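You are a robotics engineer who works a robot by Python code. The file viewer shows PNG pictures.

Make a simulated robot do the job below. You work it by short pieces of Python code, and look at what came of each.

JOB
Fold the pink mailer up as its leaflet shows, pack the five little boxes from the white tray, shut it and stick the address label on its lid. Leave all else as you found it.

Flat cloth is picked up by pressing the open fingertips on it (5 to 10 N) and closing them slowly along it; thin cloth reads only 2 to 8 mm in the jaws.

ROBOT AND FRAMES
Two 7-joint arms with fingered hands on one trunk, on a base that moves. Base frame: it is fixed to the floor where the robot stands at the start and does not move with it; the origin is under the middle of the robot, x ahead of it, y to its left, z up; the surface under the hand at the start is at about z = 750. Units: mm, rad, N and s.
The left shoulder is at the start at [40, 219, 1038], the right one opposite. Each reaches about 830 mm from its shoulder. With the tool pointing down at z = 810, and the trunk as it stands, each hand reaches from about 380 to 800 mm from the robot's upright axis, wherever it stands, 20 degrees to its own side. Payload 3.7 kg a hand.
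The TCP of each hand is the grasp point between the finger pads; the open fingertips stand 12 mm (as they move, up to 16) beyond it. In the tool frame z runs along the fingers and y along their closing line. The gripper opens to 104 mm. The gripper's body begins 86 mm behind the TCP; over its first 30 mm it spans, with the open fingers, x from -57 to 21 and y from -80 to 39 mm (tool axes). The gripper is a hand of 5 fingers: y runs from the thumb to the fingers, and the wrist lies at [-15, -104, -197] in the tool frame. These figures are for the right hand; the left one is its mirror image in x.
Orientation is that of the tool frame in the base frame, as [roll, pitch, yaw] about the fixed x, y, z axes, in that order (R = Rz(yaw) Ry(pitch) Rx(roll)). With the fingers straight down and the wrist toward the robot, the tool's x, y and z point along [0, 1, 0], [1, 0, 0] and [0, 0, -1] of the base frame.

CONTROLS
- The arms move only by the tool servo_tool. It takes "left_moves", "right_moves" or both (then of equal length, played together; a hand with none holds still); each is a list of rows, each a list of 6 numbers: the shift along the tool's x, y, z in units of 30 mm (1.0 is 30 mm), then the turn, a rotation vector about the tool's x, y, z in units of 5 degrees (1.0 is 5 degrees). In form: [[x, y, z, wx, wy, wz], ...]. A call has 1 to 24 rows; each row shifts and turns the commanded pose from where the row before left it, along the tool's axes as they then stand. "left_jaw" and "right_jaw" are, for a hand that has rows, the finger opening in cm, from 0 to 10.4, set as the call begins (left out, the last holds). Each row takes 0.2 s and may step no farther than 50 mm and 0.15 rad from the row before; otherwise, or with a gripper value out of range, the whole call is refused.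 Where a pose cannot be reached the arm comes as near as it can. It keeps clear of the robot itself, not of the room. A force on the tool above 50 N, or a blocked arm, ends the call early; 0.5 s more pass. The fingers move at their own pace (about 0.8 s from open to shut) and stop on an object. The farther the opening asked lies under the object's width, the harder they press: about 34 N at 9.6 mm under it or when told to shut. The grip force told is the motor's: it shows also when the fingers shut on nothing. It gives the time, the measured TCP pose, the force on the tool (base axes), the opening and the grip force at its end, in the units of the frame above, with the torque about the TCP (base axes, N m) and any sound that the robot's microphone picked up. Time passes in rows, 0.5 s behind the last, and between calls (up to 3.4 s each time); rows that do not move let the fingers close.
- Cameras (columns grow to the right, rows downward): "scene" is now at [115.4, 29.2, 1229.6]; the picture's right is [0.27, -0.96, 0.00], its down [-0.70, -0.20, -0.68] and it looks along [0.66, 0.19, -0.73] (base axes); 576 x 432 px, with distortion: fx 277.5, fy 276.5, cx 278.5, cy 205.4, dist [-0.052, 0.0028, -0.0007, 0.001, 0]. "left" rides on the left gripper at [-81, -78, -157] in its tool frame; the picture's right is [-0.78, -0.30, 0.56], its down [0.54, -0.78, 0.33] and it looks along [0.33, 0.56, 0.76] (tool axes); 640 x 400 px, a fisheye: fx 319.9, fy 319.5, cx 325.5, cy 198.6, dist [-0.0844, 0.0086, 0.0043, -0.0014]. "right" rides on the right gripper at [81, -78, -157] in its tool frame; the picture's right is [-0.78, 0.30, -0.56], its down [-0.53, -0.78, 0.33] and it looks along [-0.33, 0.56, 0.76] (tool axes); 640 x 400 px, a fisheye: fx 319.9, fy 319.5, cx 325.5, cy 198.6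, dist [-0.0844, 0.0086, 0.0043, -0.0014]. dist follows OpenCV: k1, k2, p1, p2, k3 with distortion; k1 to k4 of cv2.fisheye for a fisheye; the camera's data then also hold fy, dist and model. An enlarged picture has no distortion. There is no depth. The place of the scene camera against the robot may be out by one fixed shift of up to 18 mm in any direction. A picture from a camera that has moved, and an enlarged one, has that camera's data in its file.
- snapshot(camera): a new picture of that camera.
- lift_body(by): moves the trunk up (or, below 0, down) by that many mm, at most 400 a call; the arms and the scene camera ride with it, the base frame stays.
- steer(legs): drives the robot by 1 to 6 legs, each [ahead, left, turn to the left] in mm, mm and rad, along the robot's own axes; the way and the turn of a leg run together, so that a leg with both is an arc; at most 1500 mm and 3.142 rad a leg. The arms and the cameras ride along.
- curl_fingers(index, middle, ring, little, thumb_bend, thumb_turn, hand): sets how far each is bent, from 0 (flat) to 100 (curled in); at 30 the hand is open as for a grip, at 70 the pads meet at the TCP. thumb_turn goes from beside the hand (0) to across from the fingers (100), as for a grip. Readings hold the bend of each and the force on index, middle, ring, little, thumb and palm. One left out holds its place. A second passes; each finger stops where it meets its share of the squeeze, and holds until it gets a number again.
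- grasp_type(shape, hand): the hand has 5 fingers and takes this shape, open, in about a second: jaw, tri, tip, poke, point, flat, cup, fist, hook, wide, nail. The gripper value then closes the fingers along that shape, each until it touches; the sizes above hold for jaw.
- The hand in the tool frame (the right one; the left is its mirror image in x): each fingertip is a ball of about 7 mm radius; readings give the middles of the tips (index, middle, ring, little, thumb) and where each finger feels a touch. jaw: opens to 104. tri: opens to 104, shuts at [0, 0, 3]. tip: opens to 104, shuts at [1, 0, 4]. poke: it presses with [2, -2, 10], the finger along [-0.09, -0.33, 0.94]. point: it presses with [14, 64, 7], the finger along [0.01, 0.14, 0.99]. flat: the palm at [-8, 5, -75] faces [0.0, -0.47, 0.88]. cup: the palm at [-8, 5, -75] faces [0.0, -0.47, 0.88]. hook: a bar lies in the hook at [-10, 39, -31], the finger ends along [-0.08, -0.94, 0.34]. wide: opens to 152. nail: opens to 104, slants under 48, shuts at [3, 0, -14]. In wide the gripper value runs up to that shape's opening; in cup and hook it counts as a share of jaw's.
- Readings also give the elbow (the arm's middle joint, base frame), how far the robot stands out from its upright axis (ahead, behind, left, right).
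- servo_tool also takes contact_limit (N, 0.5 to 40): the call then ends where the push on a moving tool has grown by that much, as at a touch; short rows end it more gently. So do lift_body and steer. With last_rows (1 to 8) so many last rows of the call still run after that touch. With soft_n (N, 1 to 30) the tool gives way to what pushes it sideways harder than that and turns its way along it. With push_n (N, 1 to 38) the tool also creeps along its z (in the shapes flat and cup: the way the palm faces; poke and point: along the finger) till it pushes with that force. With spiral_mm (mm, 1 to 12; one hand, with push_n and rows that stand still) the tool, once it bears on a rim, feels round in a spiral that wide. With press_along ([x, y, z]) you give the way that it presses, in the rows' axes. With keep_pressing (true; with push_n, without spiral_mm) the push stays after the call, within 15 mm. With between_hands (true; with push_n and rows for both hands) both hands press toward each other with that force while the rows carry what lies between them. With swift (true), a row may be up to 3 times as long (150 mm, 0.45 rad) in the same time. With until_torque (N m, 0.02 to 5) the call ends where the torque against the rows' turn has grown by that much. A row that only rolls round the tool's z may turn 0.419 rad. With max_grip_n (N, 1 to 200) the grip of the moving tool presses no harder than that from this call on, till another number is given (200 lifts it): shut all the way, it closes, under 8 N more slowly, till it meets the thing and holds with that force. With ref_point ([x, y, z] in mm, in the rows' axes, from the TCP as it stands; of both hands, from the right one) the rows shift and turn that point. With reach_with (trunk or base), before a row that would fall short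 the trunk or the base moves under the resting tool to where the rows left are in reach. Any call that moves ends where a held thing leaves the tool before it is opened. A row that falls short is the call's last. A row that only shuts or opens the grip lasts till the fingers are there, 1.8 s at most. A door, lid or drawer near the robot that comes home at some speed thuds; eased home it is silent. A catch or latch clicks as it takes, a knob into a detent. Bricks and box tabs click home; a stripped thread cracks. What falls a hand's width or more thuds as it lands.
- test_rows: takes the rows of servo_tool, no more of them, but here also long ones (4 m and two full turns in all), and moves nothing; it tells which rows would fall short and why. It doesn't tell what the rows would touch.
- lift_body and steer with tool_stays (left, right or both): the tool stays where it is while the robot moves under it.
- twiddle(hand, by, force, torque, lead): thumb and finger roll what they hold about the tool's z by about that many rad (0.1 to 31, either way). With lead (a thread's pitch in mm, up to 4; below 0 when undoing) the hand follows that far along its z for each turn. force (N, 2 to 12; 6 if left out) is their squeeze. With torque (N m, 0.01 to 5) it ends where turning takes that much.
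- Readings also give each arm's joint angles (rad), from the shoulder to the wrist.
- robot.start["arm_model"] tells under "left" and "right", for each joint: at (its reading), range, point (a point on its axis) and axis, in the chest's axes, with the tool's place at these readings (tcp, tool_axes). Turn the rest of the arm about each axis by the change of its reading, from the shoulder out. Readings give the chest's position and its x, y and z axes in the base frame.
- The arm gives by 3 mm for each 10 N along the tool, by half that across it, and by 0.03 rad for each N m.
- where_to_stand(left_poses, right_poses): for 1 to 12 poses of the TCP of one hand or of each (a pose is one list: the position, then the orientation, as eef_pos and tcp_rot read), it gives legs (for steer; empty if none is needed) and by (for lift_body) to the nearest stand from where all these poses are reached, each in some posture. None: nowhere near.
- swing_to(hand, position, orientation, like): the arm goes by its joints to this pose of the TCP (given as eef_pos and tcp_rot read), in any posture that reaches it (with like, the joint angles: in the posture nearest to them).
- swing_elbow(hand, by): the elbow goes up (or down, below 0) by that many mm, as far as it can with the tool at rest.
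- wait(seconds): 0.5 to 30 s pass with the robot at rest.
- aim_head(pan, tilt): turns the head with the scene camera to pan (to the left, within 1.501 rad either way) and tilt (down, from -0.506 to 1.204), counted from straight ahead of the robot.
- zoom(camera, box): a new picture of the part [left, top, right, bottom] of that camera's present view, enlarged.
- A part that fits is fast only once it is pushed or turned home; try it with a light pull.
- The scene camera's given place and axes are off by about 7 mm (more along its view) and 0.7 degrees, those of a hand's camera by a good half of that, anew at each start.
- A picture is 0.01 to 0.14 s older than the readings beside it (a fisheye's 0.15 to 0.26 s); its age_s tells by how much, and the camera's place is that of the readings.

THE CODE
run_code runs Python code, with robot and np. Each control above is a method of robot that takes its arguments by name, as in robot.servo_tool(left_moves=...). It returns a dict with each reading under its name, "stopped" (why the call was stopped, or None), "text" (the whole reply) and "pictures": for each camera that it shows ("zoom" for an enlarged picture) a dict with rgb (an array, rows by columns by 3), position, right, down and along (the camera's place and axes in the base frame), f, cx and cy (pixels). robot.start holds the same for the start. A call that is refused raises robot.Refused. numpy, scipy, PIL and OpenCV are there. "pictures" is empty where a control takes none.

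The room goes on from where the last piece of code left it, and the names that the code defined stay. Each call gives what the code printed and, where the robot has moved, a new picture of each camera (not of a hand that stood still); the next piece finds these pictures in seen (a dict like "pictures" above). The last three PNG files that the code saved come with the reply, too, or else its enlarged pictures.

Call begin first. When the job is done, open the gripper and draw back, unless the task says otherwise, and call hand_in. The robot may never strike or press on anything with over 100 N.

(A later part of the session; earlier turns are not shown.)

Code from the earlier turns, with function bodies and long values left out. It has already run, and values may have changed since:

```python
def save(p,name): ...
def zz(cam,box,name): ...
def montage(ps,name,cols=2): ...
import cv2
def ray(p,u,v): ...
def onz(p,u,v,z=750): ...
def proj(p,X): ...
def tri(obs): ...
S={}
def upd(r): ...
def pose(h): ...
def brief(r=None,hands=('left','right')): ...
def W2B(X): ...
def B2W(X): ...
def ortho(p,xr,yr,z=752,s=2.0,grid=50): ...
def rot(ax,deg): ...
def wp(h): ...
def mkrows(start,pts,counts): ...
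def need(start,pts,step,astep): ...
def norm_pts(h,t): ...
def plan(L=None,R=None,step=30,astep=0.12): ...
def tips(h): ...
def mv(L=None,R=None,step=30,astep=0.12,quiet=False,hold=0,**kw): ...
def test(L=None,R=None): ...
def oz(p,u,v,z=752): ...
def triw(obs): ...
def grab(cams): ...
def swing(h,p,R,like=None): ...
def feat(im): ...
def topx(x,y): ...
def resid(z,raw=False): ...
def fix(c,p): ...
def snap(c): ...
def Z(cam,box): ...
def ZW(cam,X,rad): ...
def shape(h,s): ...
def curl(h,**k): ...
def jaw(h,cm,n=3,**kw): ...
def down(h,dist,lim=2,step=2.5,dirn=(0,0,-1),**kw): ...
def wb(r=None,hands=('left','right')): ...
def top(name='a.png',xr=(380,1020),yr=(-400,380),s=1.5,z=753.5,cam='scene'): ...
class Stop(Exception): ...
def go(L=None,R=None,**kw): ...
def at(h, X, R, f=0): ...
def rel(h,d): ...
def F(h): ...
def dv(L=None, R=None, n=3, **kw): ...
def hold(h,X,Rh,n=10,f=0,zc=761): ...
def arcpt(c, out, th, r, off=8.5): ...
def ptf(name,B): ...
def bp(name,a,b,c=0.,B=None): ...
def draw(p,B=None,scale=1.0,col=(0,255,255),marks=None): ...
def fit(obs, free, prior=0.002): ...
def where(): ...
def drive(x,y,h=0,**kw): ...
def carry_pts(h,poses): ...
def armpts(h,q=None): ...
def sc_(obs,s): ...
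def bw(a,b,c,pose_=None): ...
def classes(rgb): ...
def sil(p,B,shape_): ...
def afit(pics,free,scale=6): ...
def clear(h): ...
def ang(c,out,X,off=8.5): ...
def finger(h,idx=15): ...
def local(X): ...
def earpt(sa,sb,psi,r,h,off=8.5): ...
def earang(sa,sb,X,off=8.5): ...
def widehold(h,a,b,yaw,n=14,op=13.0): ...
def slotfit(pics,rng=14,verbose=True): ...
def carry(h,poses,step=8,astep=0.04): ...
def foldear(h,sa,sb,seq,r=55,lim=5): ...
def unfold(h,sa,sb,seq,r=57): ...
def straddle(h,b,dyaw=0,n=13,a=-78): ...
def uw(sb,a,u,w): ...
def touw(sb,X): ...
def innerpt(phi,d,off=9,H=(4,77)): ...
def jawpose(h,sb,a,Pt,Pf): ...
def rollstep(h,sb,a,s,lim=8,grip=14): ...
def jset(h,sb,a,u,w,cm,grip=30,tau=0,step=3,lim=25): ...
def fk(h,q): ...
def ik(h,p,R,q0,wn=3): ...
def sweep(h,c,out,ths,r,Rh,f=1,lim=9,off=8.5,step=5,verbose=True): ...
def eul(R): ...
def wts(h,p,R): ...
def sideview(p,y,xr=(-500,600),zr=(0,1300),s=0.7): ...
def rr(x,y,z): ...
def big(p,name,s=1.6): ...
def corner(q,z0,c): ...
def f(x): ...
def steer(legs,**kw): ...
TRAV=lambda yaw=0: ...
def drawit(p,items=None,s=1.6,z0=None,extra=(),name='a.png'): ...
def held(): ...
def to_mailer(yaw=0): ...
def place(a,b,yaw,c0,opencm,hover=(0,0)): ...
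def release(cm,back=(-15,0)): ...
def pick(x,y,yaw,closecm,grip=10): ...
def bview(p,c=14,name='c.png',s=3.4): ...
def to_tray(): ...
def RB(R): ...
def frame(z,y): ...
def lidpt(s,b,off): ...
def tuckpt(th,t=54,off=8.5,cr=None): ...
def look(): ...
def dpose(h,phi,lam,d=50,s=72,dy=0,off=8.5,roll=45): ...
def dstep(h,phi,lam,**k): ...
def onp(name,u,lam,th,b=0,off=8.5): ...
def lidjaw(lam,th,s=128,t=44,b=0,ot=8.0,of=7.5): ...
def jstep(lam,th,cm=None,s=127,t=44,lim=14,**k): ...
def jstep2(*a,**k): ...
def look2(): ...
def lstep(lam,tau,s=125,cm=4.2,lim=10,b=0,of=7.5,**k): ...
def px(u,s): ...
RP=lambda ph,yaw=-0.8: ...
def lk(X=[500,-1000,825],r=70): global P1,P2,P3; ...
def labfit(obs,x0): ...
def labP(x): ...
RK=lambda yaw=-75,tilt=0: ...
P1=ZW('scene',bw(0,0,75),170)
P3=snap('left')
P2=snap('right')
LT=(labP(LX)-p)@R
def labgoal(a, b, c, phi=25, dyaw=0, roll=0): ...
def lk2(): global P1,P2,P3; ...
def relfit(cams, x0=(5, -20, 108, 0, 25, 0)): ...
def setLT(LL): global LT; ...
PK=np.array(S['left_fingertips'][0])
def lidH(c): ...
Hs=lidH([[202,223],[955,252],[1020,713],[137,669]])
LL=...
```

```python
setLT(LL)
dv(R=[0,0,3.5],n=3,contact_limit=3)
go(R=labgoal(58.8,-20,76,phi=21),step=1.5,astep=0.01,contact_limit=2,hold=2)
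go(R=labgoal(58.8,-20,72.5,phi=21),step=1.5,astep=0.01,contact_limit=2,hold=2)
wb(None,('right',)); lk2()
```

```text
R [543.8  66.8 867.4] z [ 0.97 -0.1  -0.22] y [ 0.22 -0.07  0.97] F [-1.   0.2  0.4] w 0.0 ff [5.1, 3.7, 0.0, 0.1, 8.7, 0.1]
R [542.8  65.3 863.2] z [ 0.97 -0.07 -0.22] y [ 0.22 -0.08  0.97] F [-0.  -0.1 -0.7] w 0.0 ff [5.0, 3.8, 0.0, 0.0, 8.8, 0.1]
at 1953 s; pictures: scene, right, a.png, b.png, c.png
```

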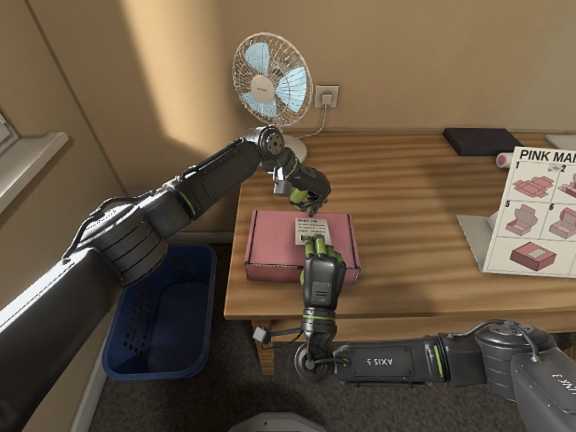

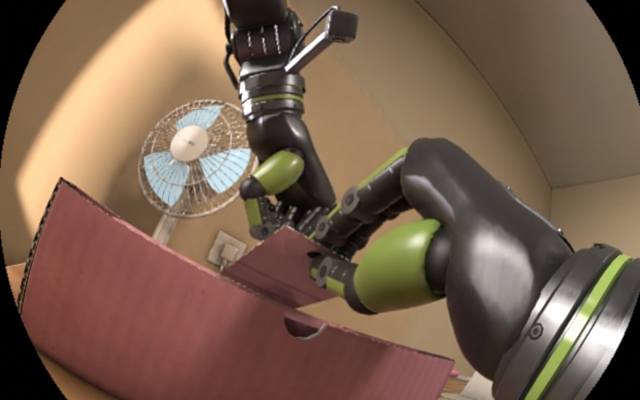

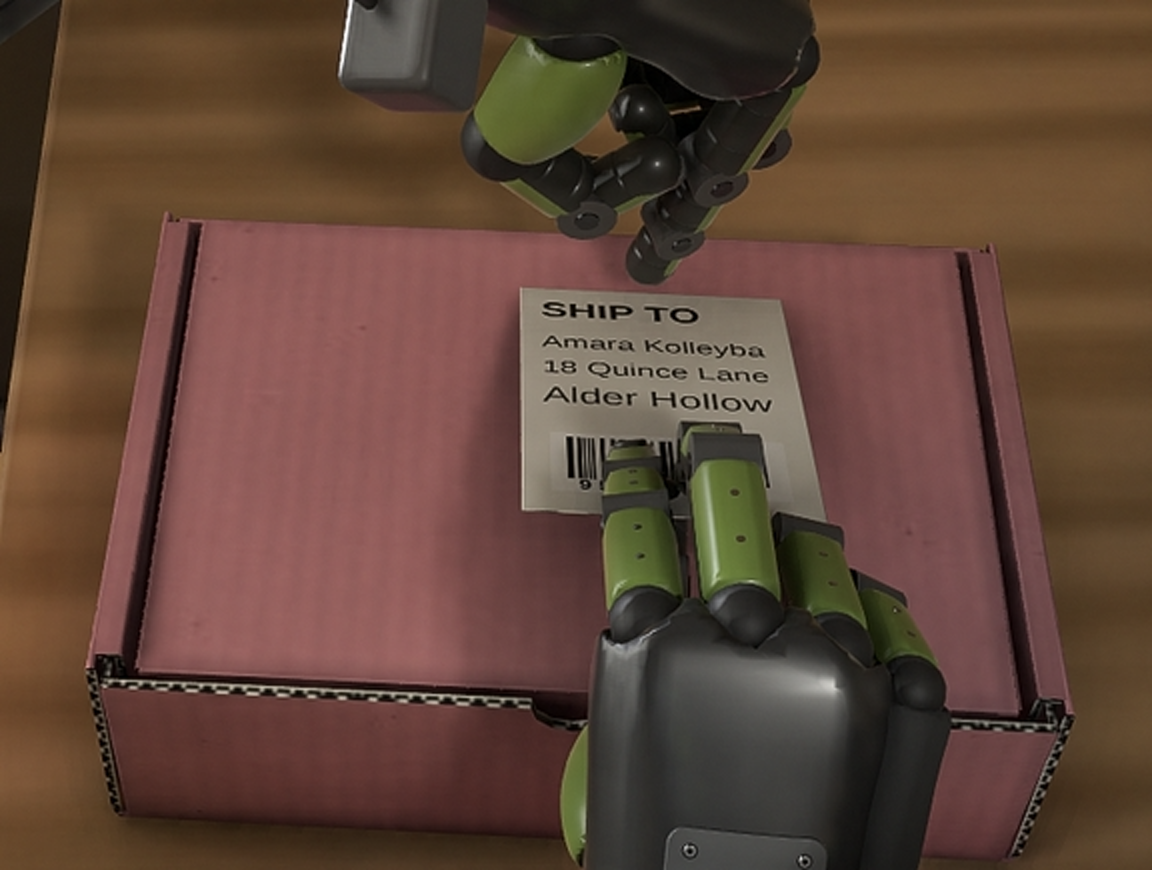

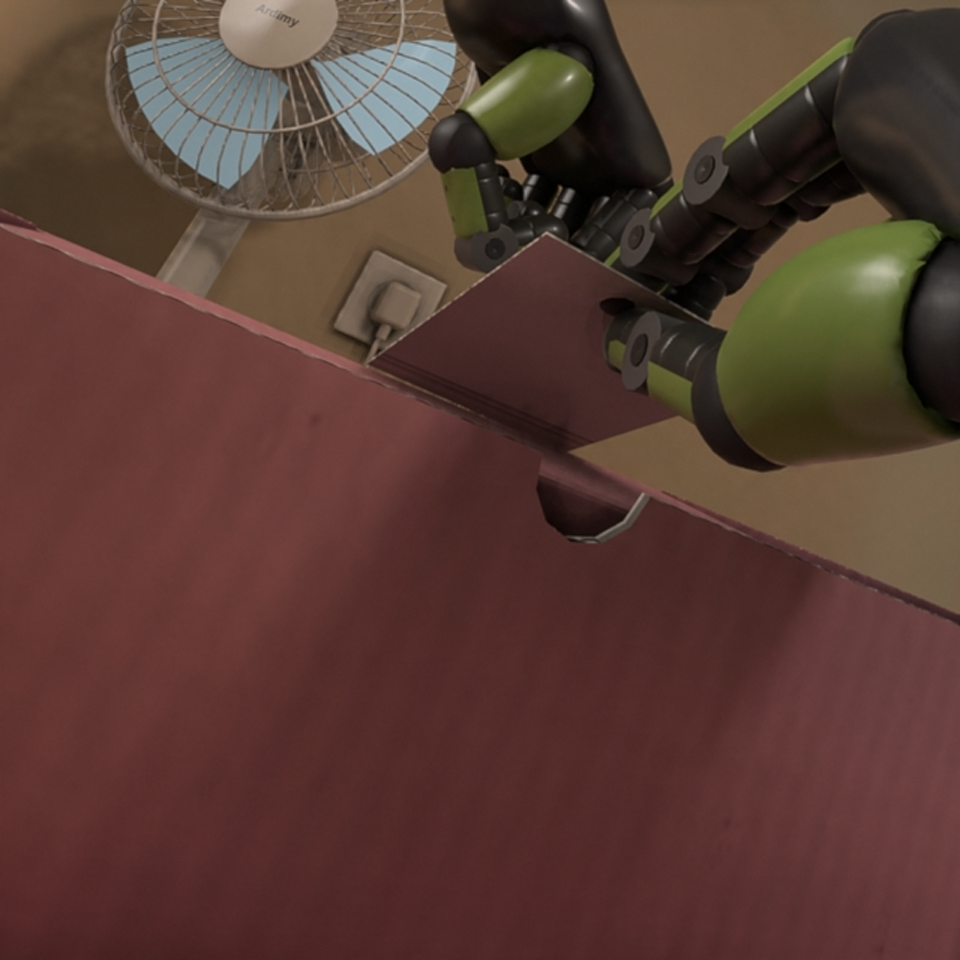

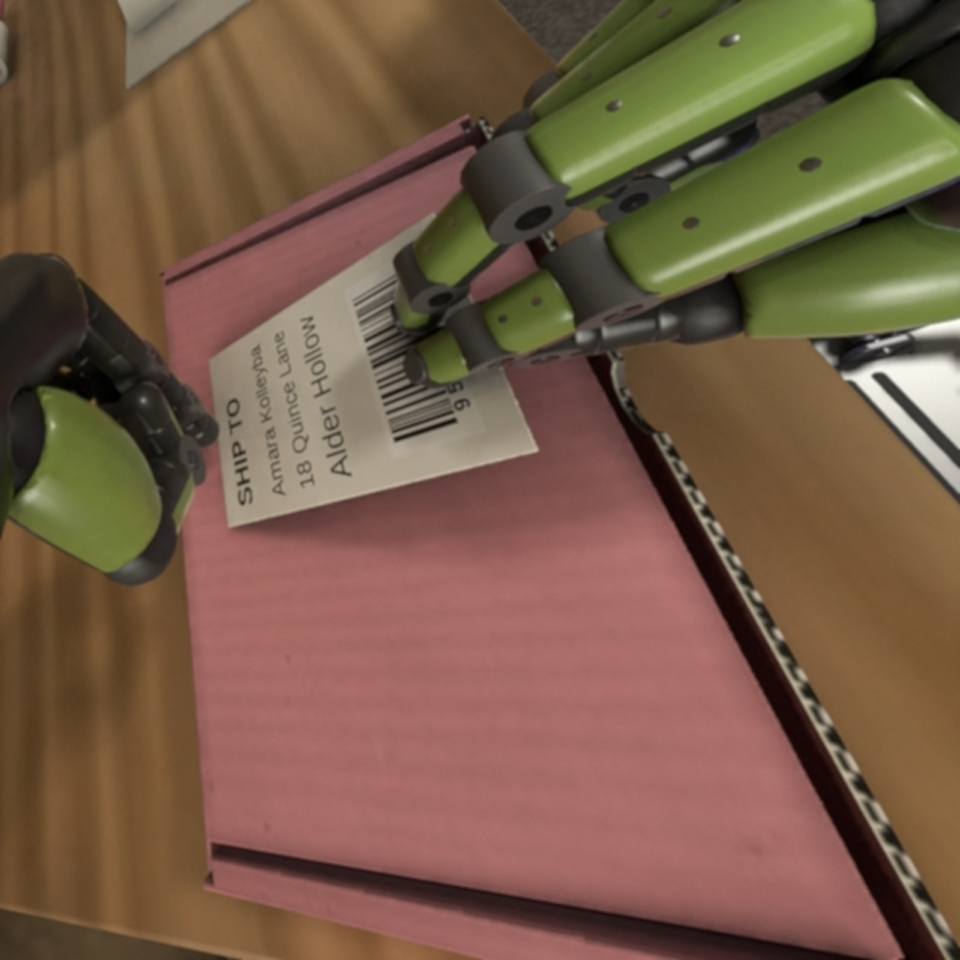

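```python
PK=np.array(S['left_fingertips'][0])
go(L=at('left',bw(49,-21,90),RK(-75),PK),step=2,contact_limit=2)
r=down('left',10,lim=1.5,step=1); print(np.round(local(tips('left')[0]),1))
r=upd(robot.servo_tool(left_moves=[[0]*6]*8,push_n=3,press_along=[0,0,1],keep_pressing=True)); wb(r); print(np.round(local(tips('left')[0]),1),r.get('heard'))
lk2()
```

```text
STOP: stopped in row 6 (left hand): the force on the tool changed by as much as was asked; the commanded pose now li
L [636.1  58.5 841.5] z [-0. -0. -1.] y [ 0.18 -0.98  0.  ] F [-0.8  0.2 -0.3] w 0.0 ff [0.0, 0.0, 0.0, 0.1, 0.0, 0.0]
[ 49.1 -19.2  87.4]
L [636.2  58.3 841.8] z [ 0. -0. -1.] y [ 0.18 -0.98  0.  ] F [1.  0.9 3.5] w 0.0 ff [3.5, 0.0, 0.0, 0.0, 0.0, 0.0]
R [542.7  65.4 863.4] z [ 0.97 -0.07 -0.22] y [ 0.22 -0.08  0.97] F [-0.5  0.1 -0.8] w 0.0 ff [4.9, 4.2, 0.0, 0.0, 9.3, 0.1]
[ 51.3 -23.5  85.5] None
at 1957 s; pictures: scene, left, a.png, b.png, c.png
```

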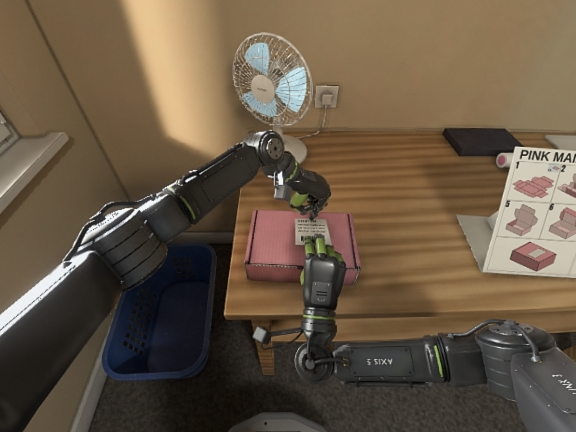

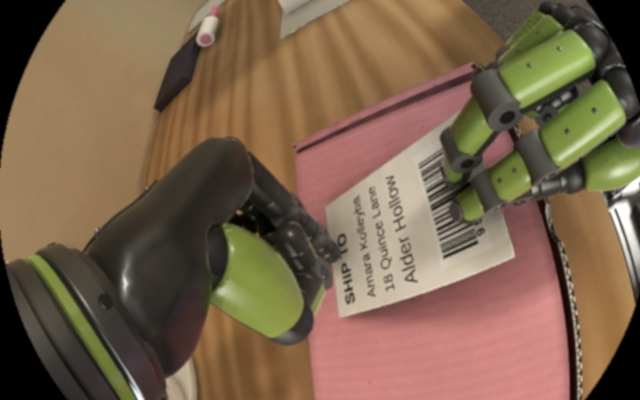

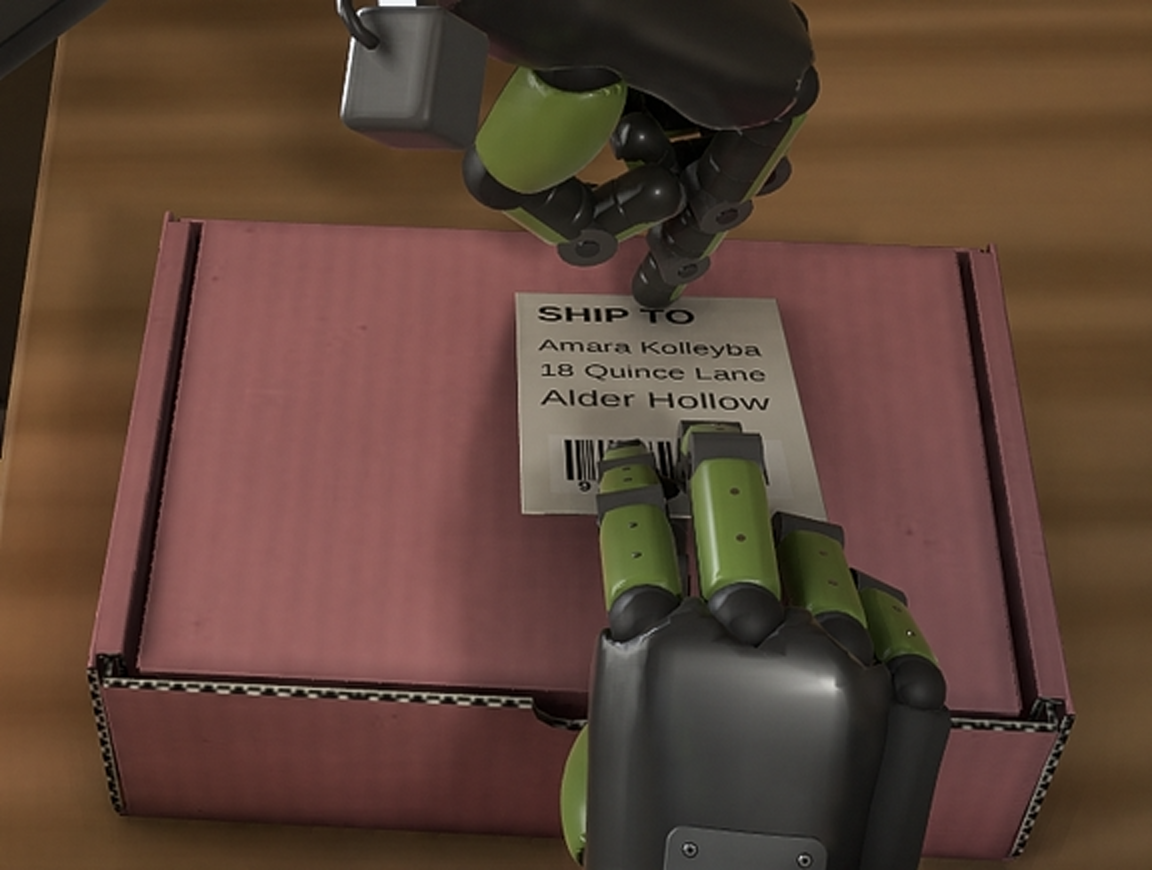

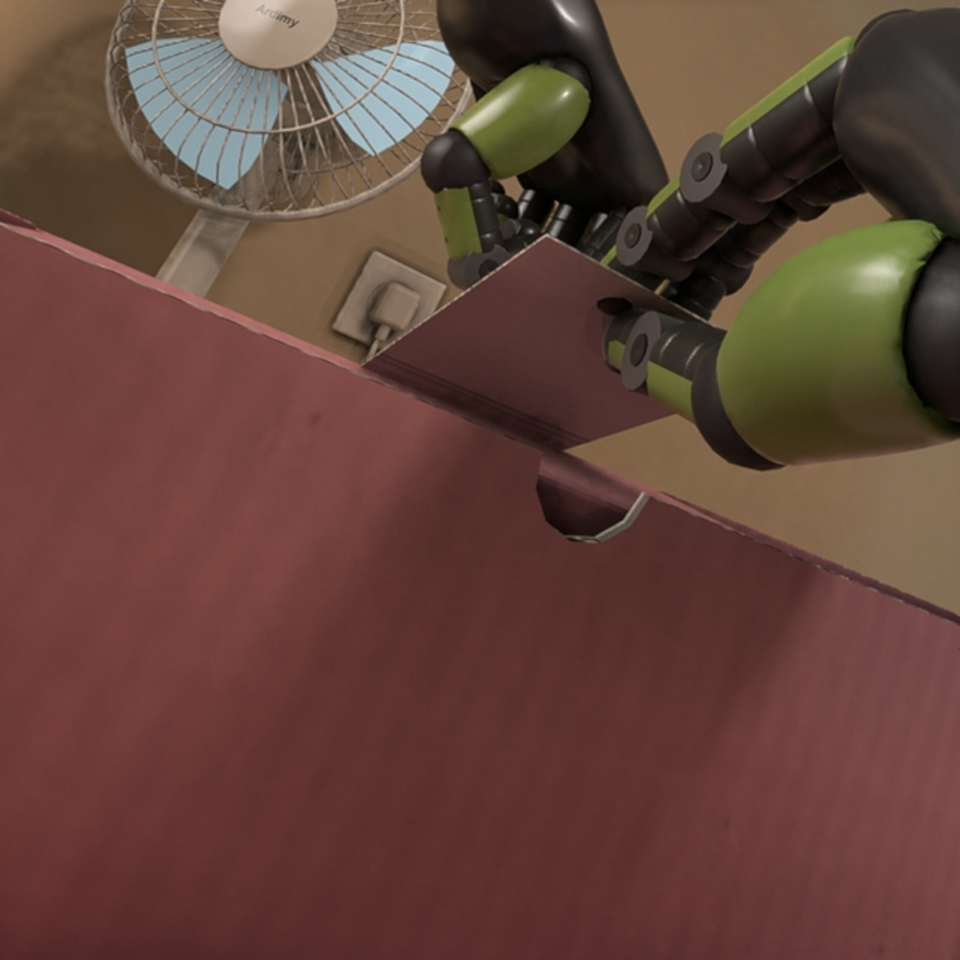

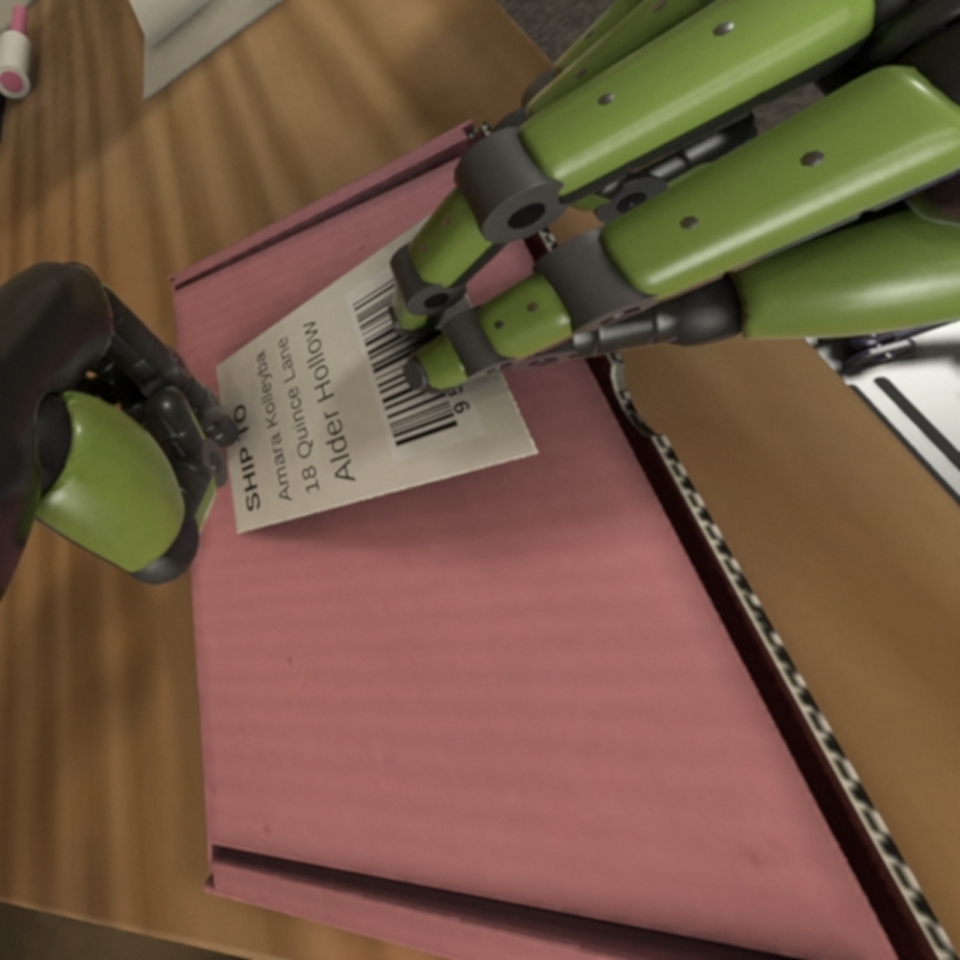

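```python
r=dv(R=[0,0,2],n=5,right_jaw=1.2); r=jaw('right',1.2,n=2); wb(r); print(np.round(local(tips('right')),1),r.get('heard'))
lk2()
```

```text
R [542.9  65.1 866.8] z [ 0.97 -0.07 -0.22] y [ 0.22 -0.08  0.97] F [-0.7 -0.1 -0.6] w 14.4 ff [0.0, 0.0, 0.1, 0.0, 0.1, 0.0]
L [636.5  58.2 840.9] z [ 0. -0. -1.] y [ 0.17 -0.98  0.  ] F [0.3 0.5 2.4] w 0.0 ff [2.4, 0.0, 0.1, 0.1, 0.0, 0.0]
R [542.8  65.1 866.6] z [ 0.97 -0.07 -0.22] y [ 0.22 -0.08  0.97] F [ 0.3  0.2 -0.1] w 13.0 ff [0.1, 0.0, 0.0, 0.0, 0.2, 0.0]
[[ -35.4  -14.   125.6]
 [ -34.5  -31.6  126. ]
 [ -97.6  -46.8  118.2]
 [-103.5  -58.7  117.5]
 [ -41.4  -20.7   99.9]] None
at 1960 s; pictures: scene, right, a.png, b.png, c.png
```

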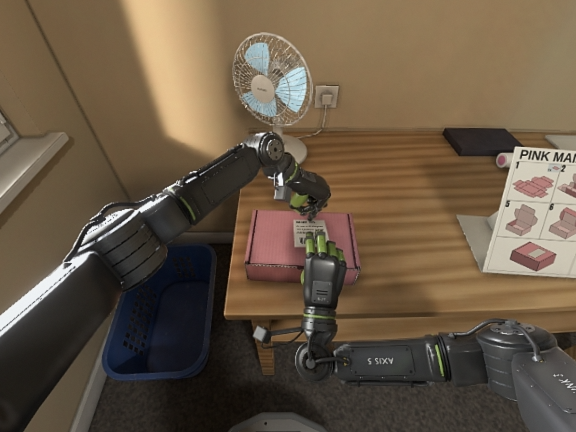

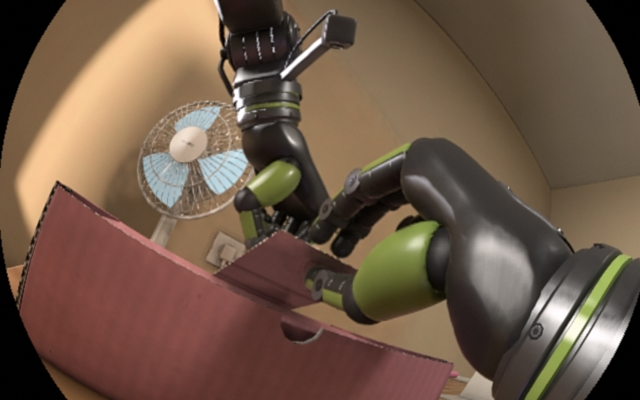

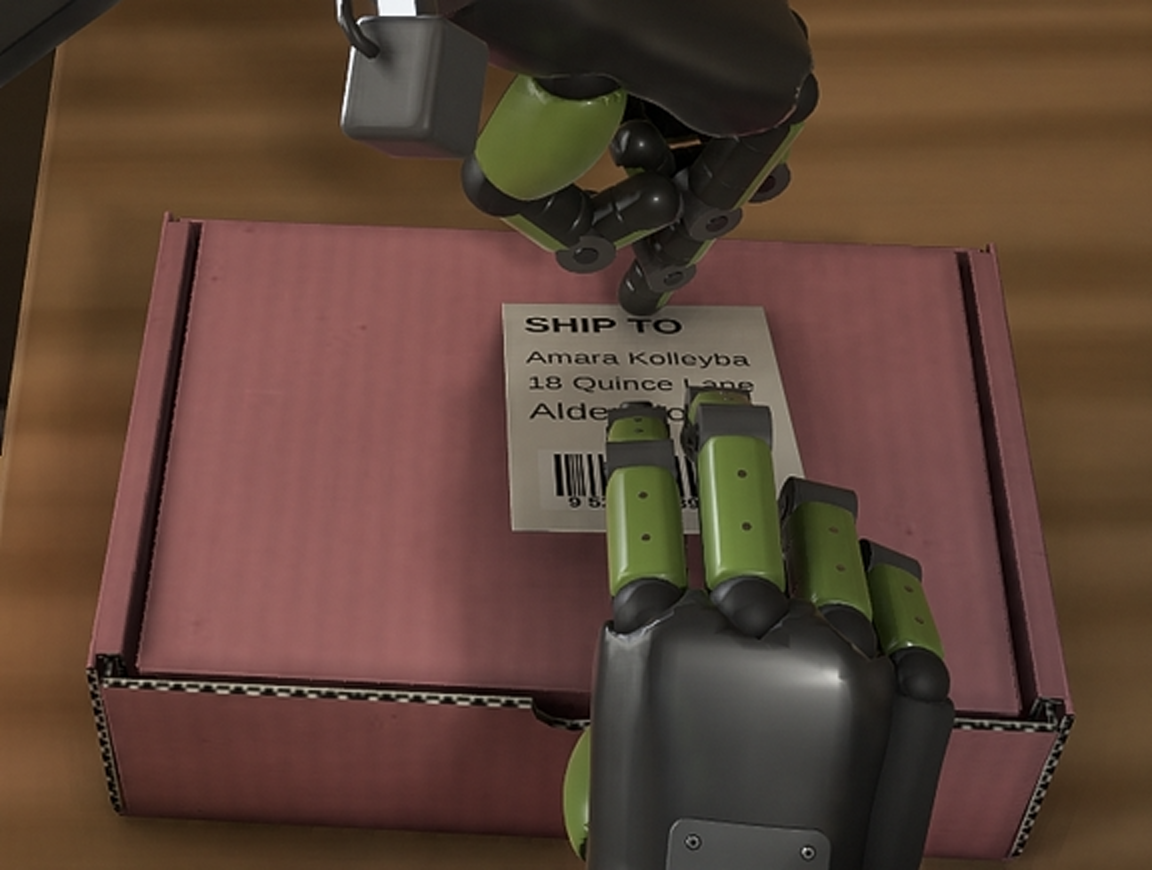

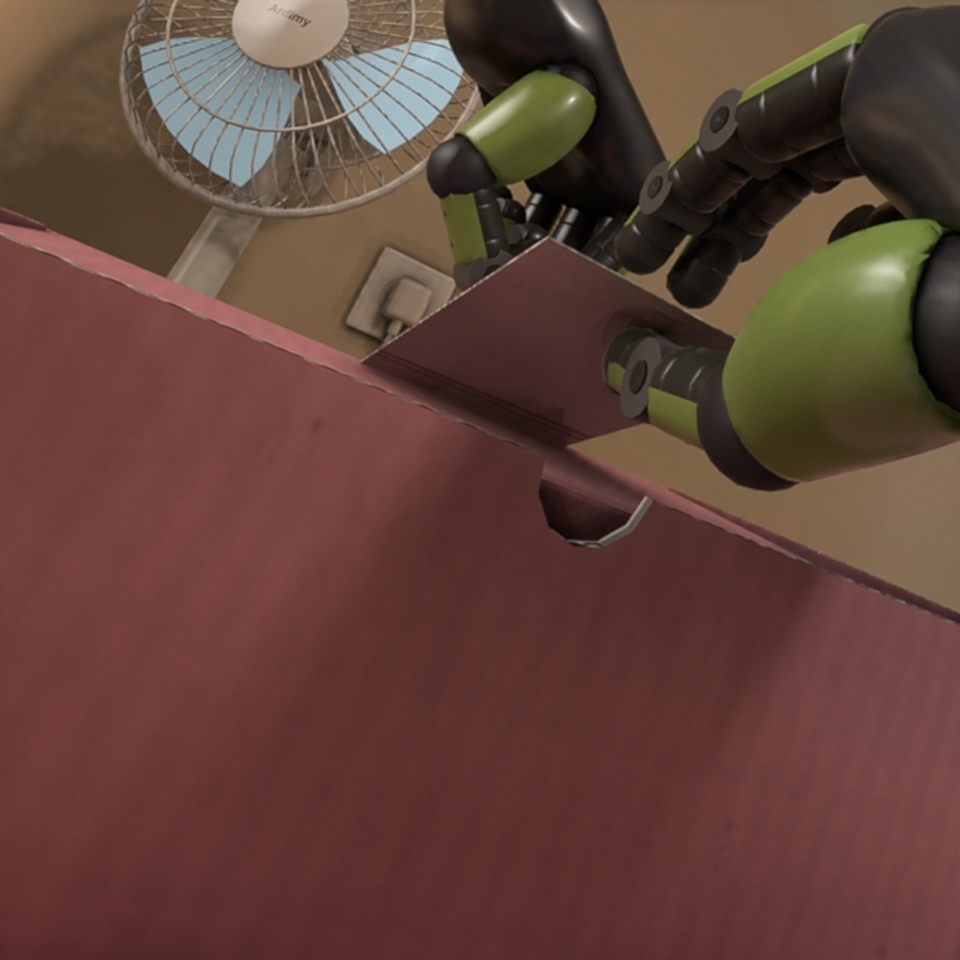

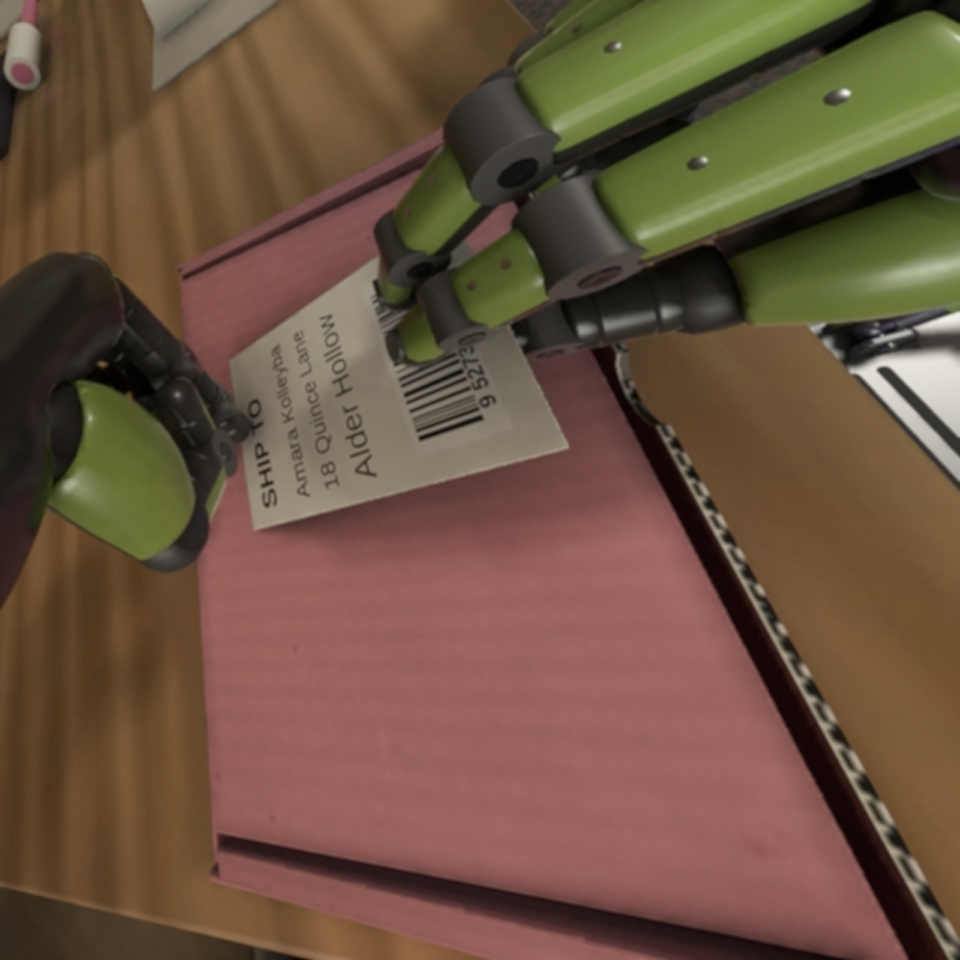

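```python
print(cv2.perspectiveTransform(np.float32([[[502,304],[763,307]]]),Hs)[0])
d=RB(np.eye(3))@np.array([3.5,-3,0])
r=dv(L=d,n=8,push_n=3,press_along=[0,0,1],keep_pressing=True); print(np.round(local(tips('left')[0]),1))
lk2()
```

```text
[[ 51.982  21.22 ]
 [ 54.868 -54.69 ]]
L [638.   55.9 838. ] z [-0.  0. -1.] y [ 0.17 -0.98 -0.  ] F [-1.1 -1.3  0.8] w 0.0 ff [0.1, 0.0, 0.1, 0.0, 0.0, 0.1]
[ 51.7 -22.5  82.4]
at 1962 s; pictures: scene, left, a.png, b.png, c.png
```

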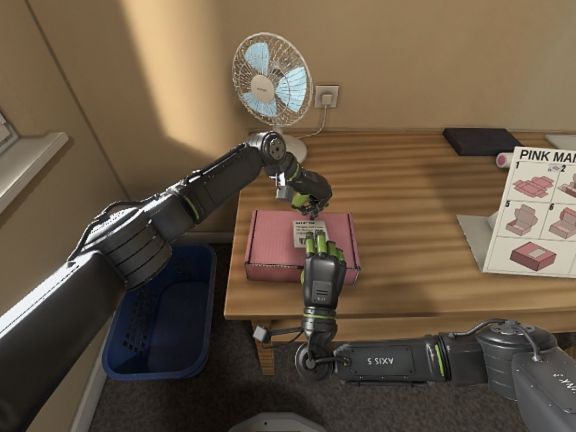

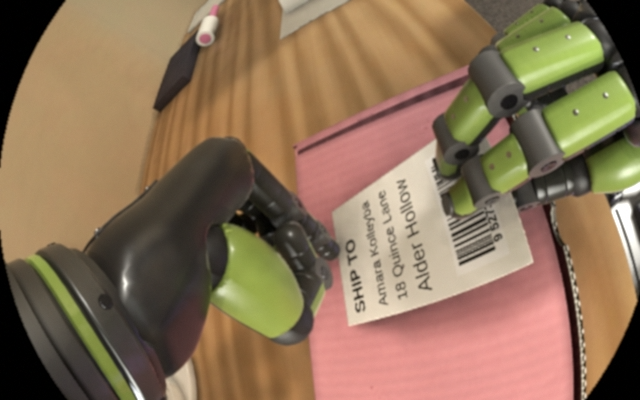

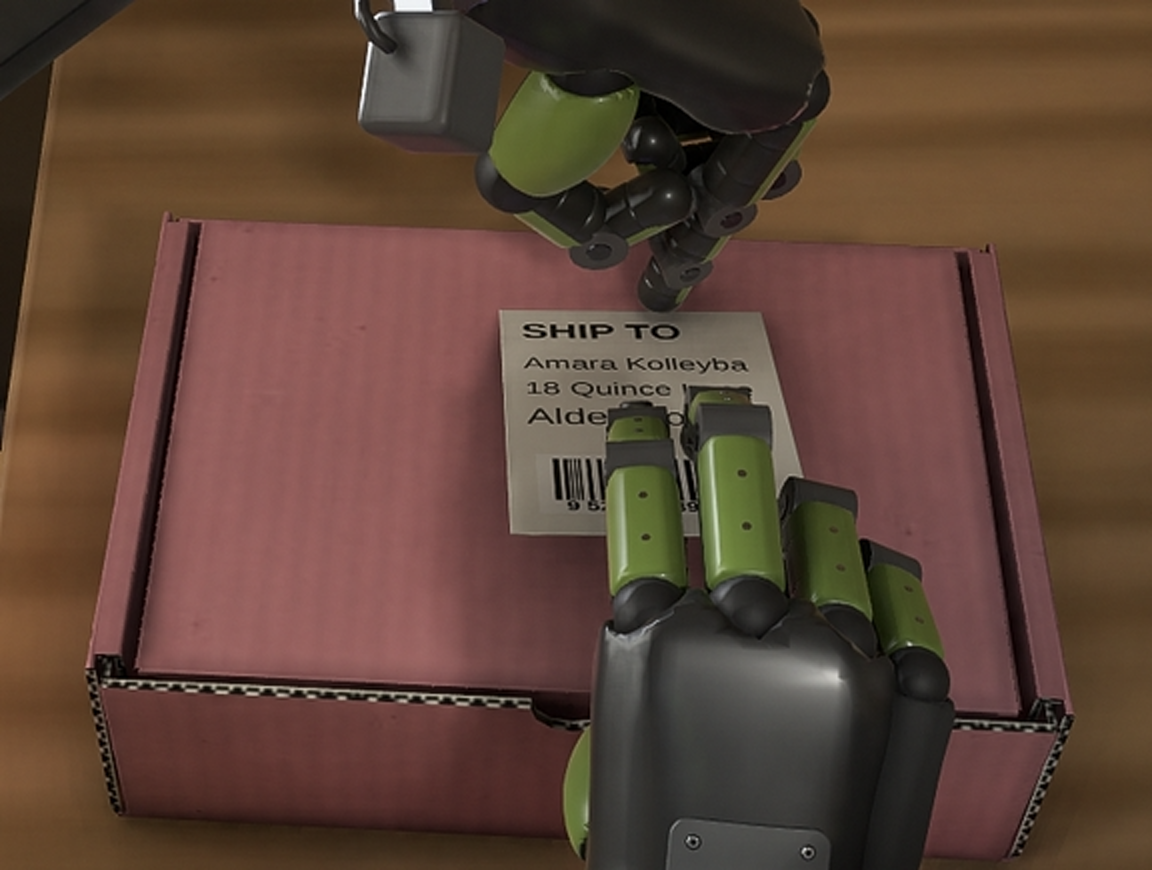

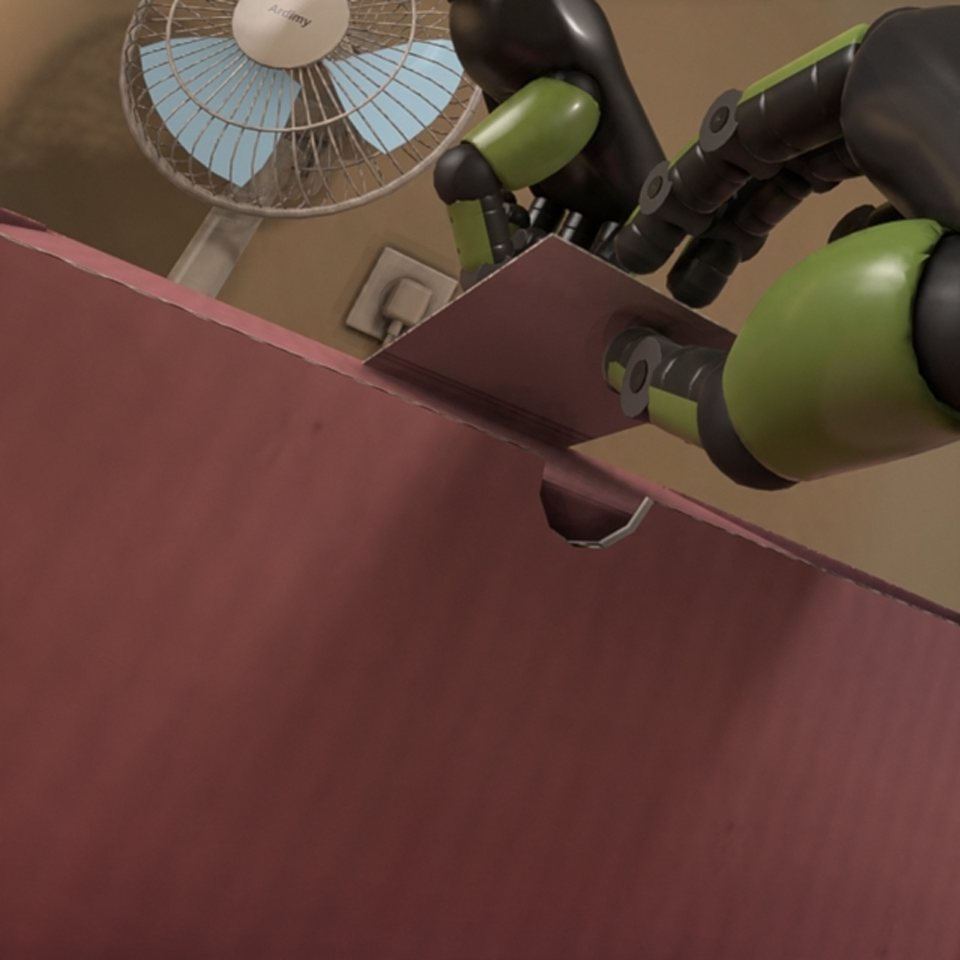

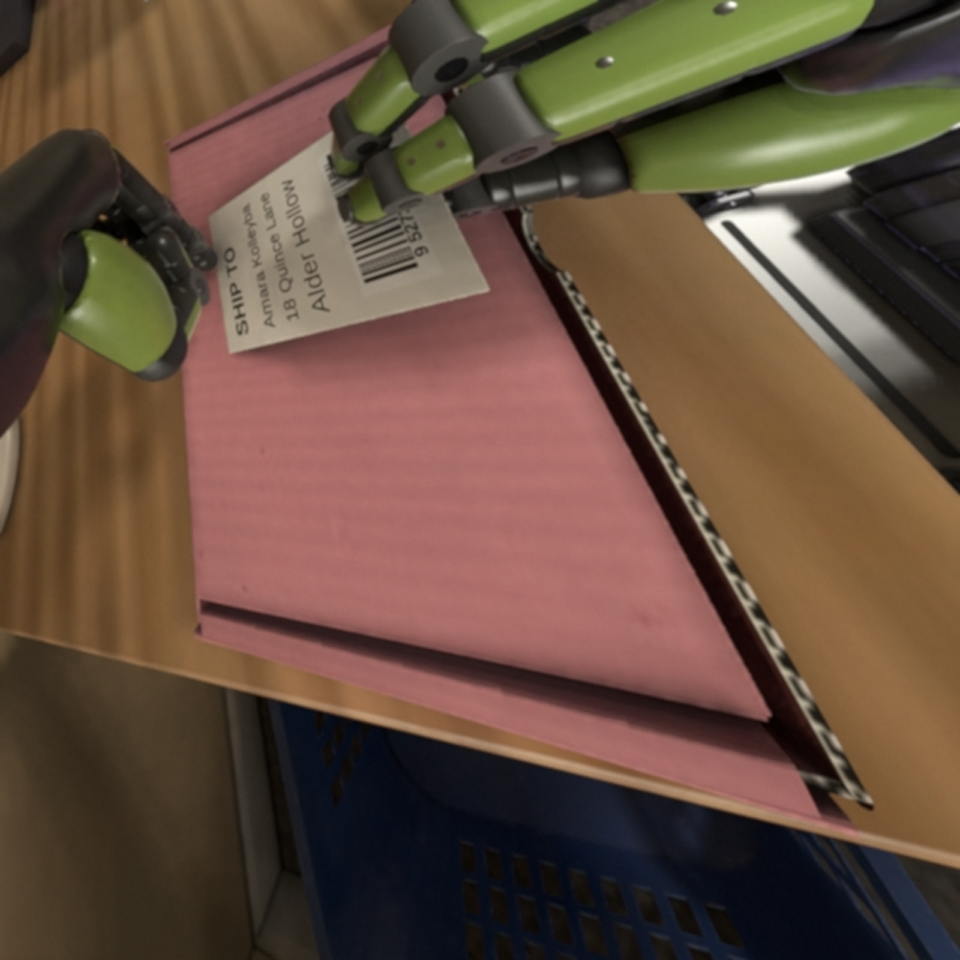

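```python
r=dv(L=RB(np.eye(3))@np.array([3,0,6]),n=4); r=dv(L=[0,0,12],n=3)
r=dv(R=[0,0,-2],n=6,right_jaw=0,max_grip_n=6); r=jaw('right',0,n=5); wb(r,('right',)); print(S['right_touch'])
def lk3():
    global P1,P2,P3
    P1=ZW('scene',bw(0,0,75),160); big(P1,'a.png',2); P2=ZW('right',bw(0,-20,90),100); big(P2,'b.png',1.5); P3=Z('left',[260,30,600,400]); big(P3,'c.png',1.5)
lk3()
```

```text
L [641.7  54.8 843.7] z [-0.  0. -1.] y [ 0.18 -0.98 -0.  ] F [-0.9  0.3 -0.2] w 0.0 ff [0.1, 0.0, 0.1, 0.1, 0.0, 0.1]
L [641.7  55.3 855.6] z [-0.  0. -1.] y [ 0.18 -0.98 -0.  ] F [-0.2  0.7  0.9] w 0.0 ff [0.0, 0.1, 0.1, 0.0, 0.0, 0.0]
R [544.4  64.7 864.8] z [ 0.97 -0.07 -0.22] y [ 0.22 -0.08  0.97] F [ 0.3 -0.1 -0.7] w 0.0 ff [2.3, 2.5, 0.0, 0.0, 4.9, 0.1]
R [543.9  64.9 864.6] z [ 0.97 -0.07 -0.22] y [ 0.22 -0.08  0.97] F [ 0.5 -0.9 -0.7] w 0.0 ff [2.5, 2.6, 0.0, 0.0, 5.2, 0.0]
[[9.8, -0.9, 3.6], [-8.4, -0.7, 4.3], None, None, [-0.4, -0.7, 2.6]]
at 1968 s; pictures: scene, right, left, a.png, b.png, c.png
```

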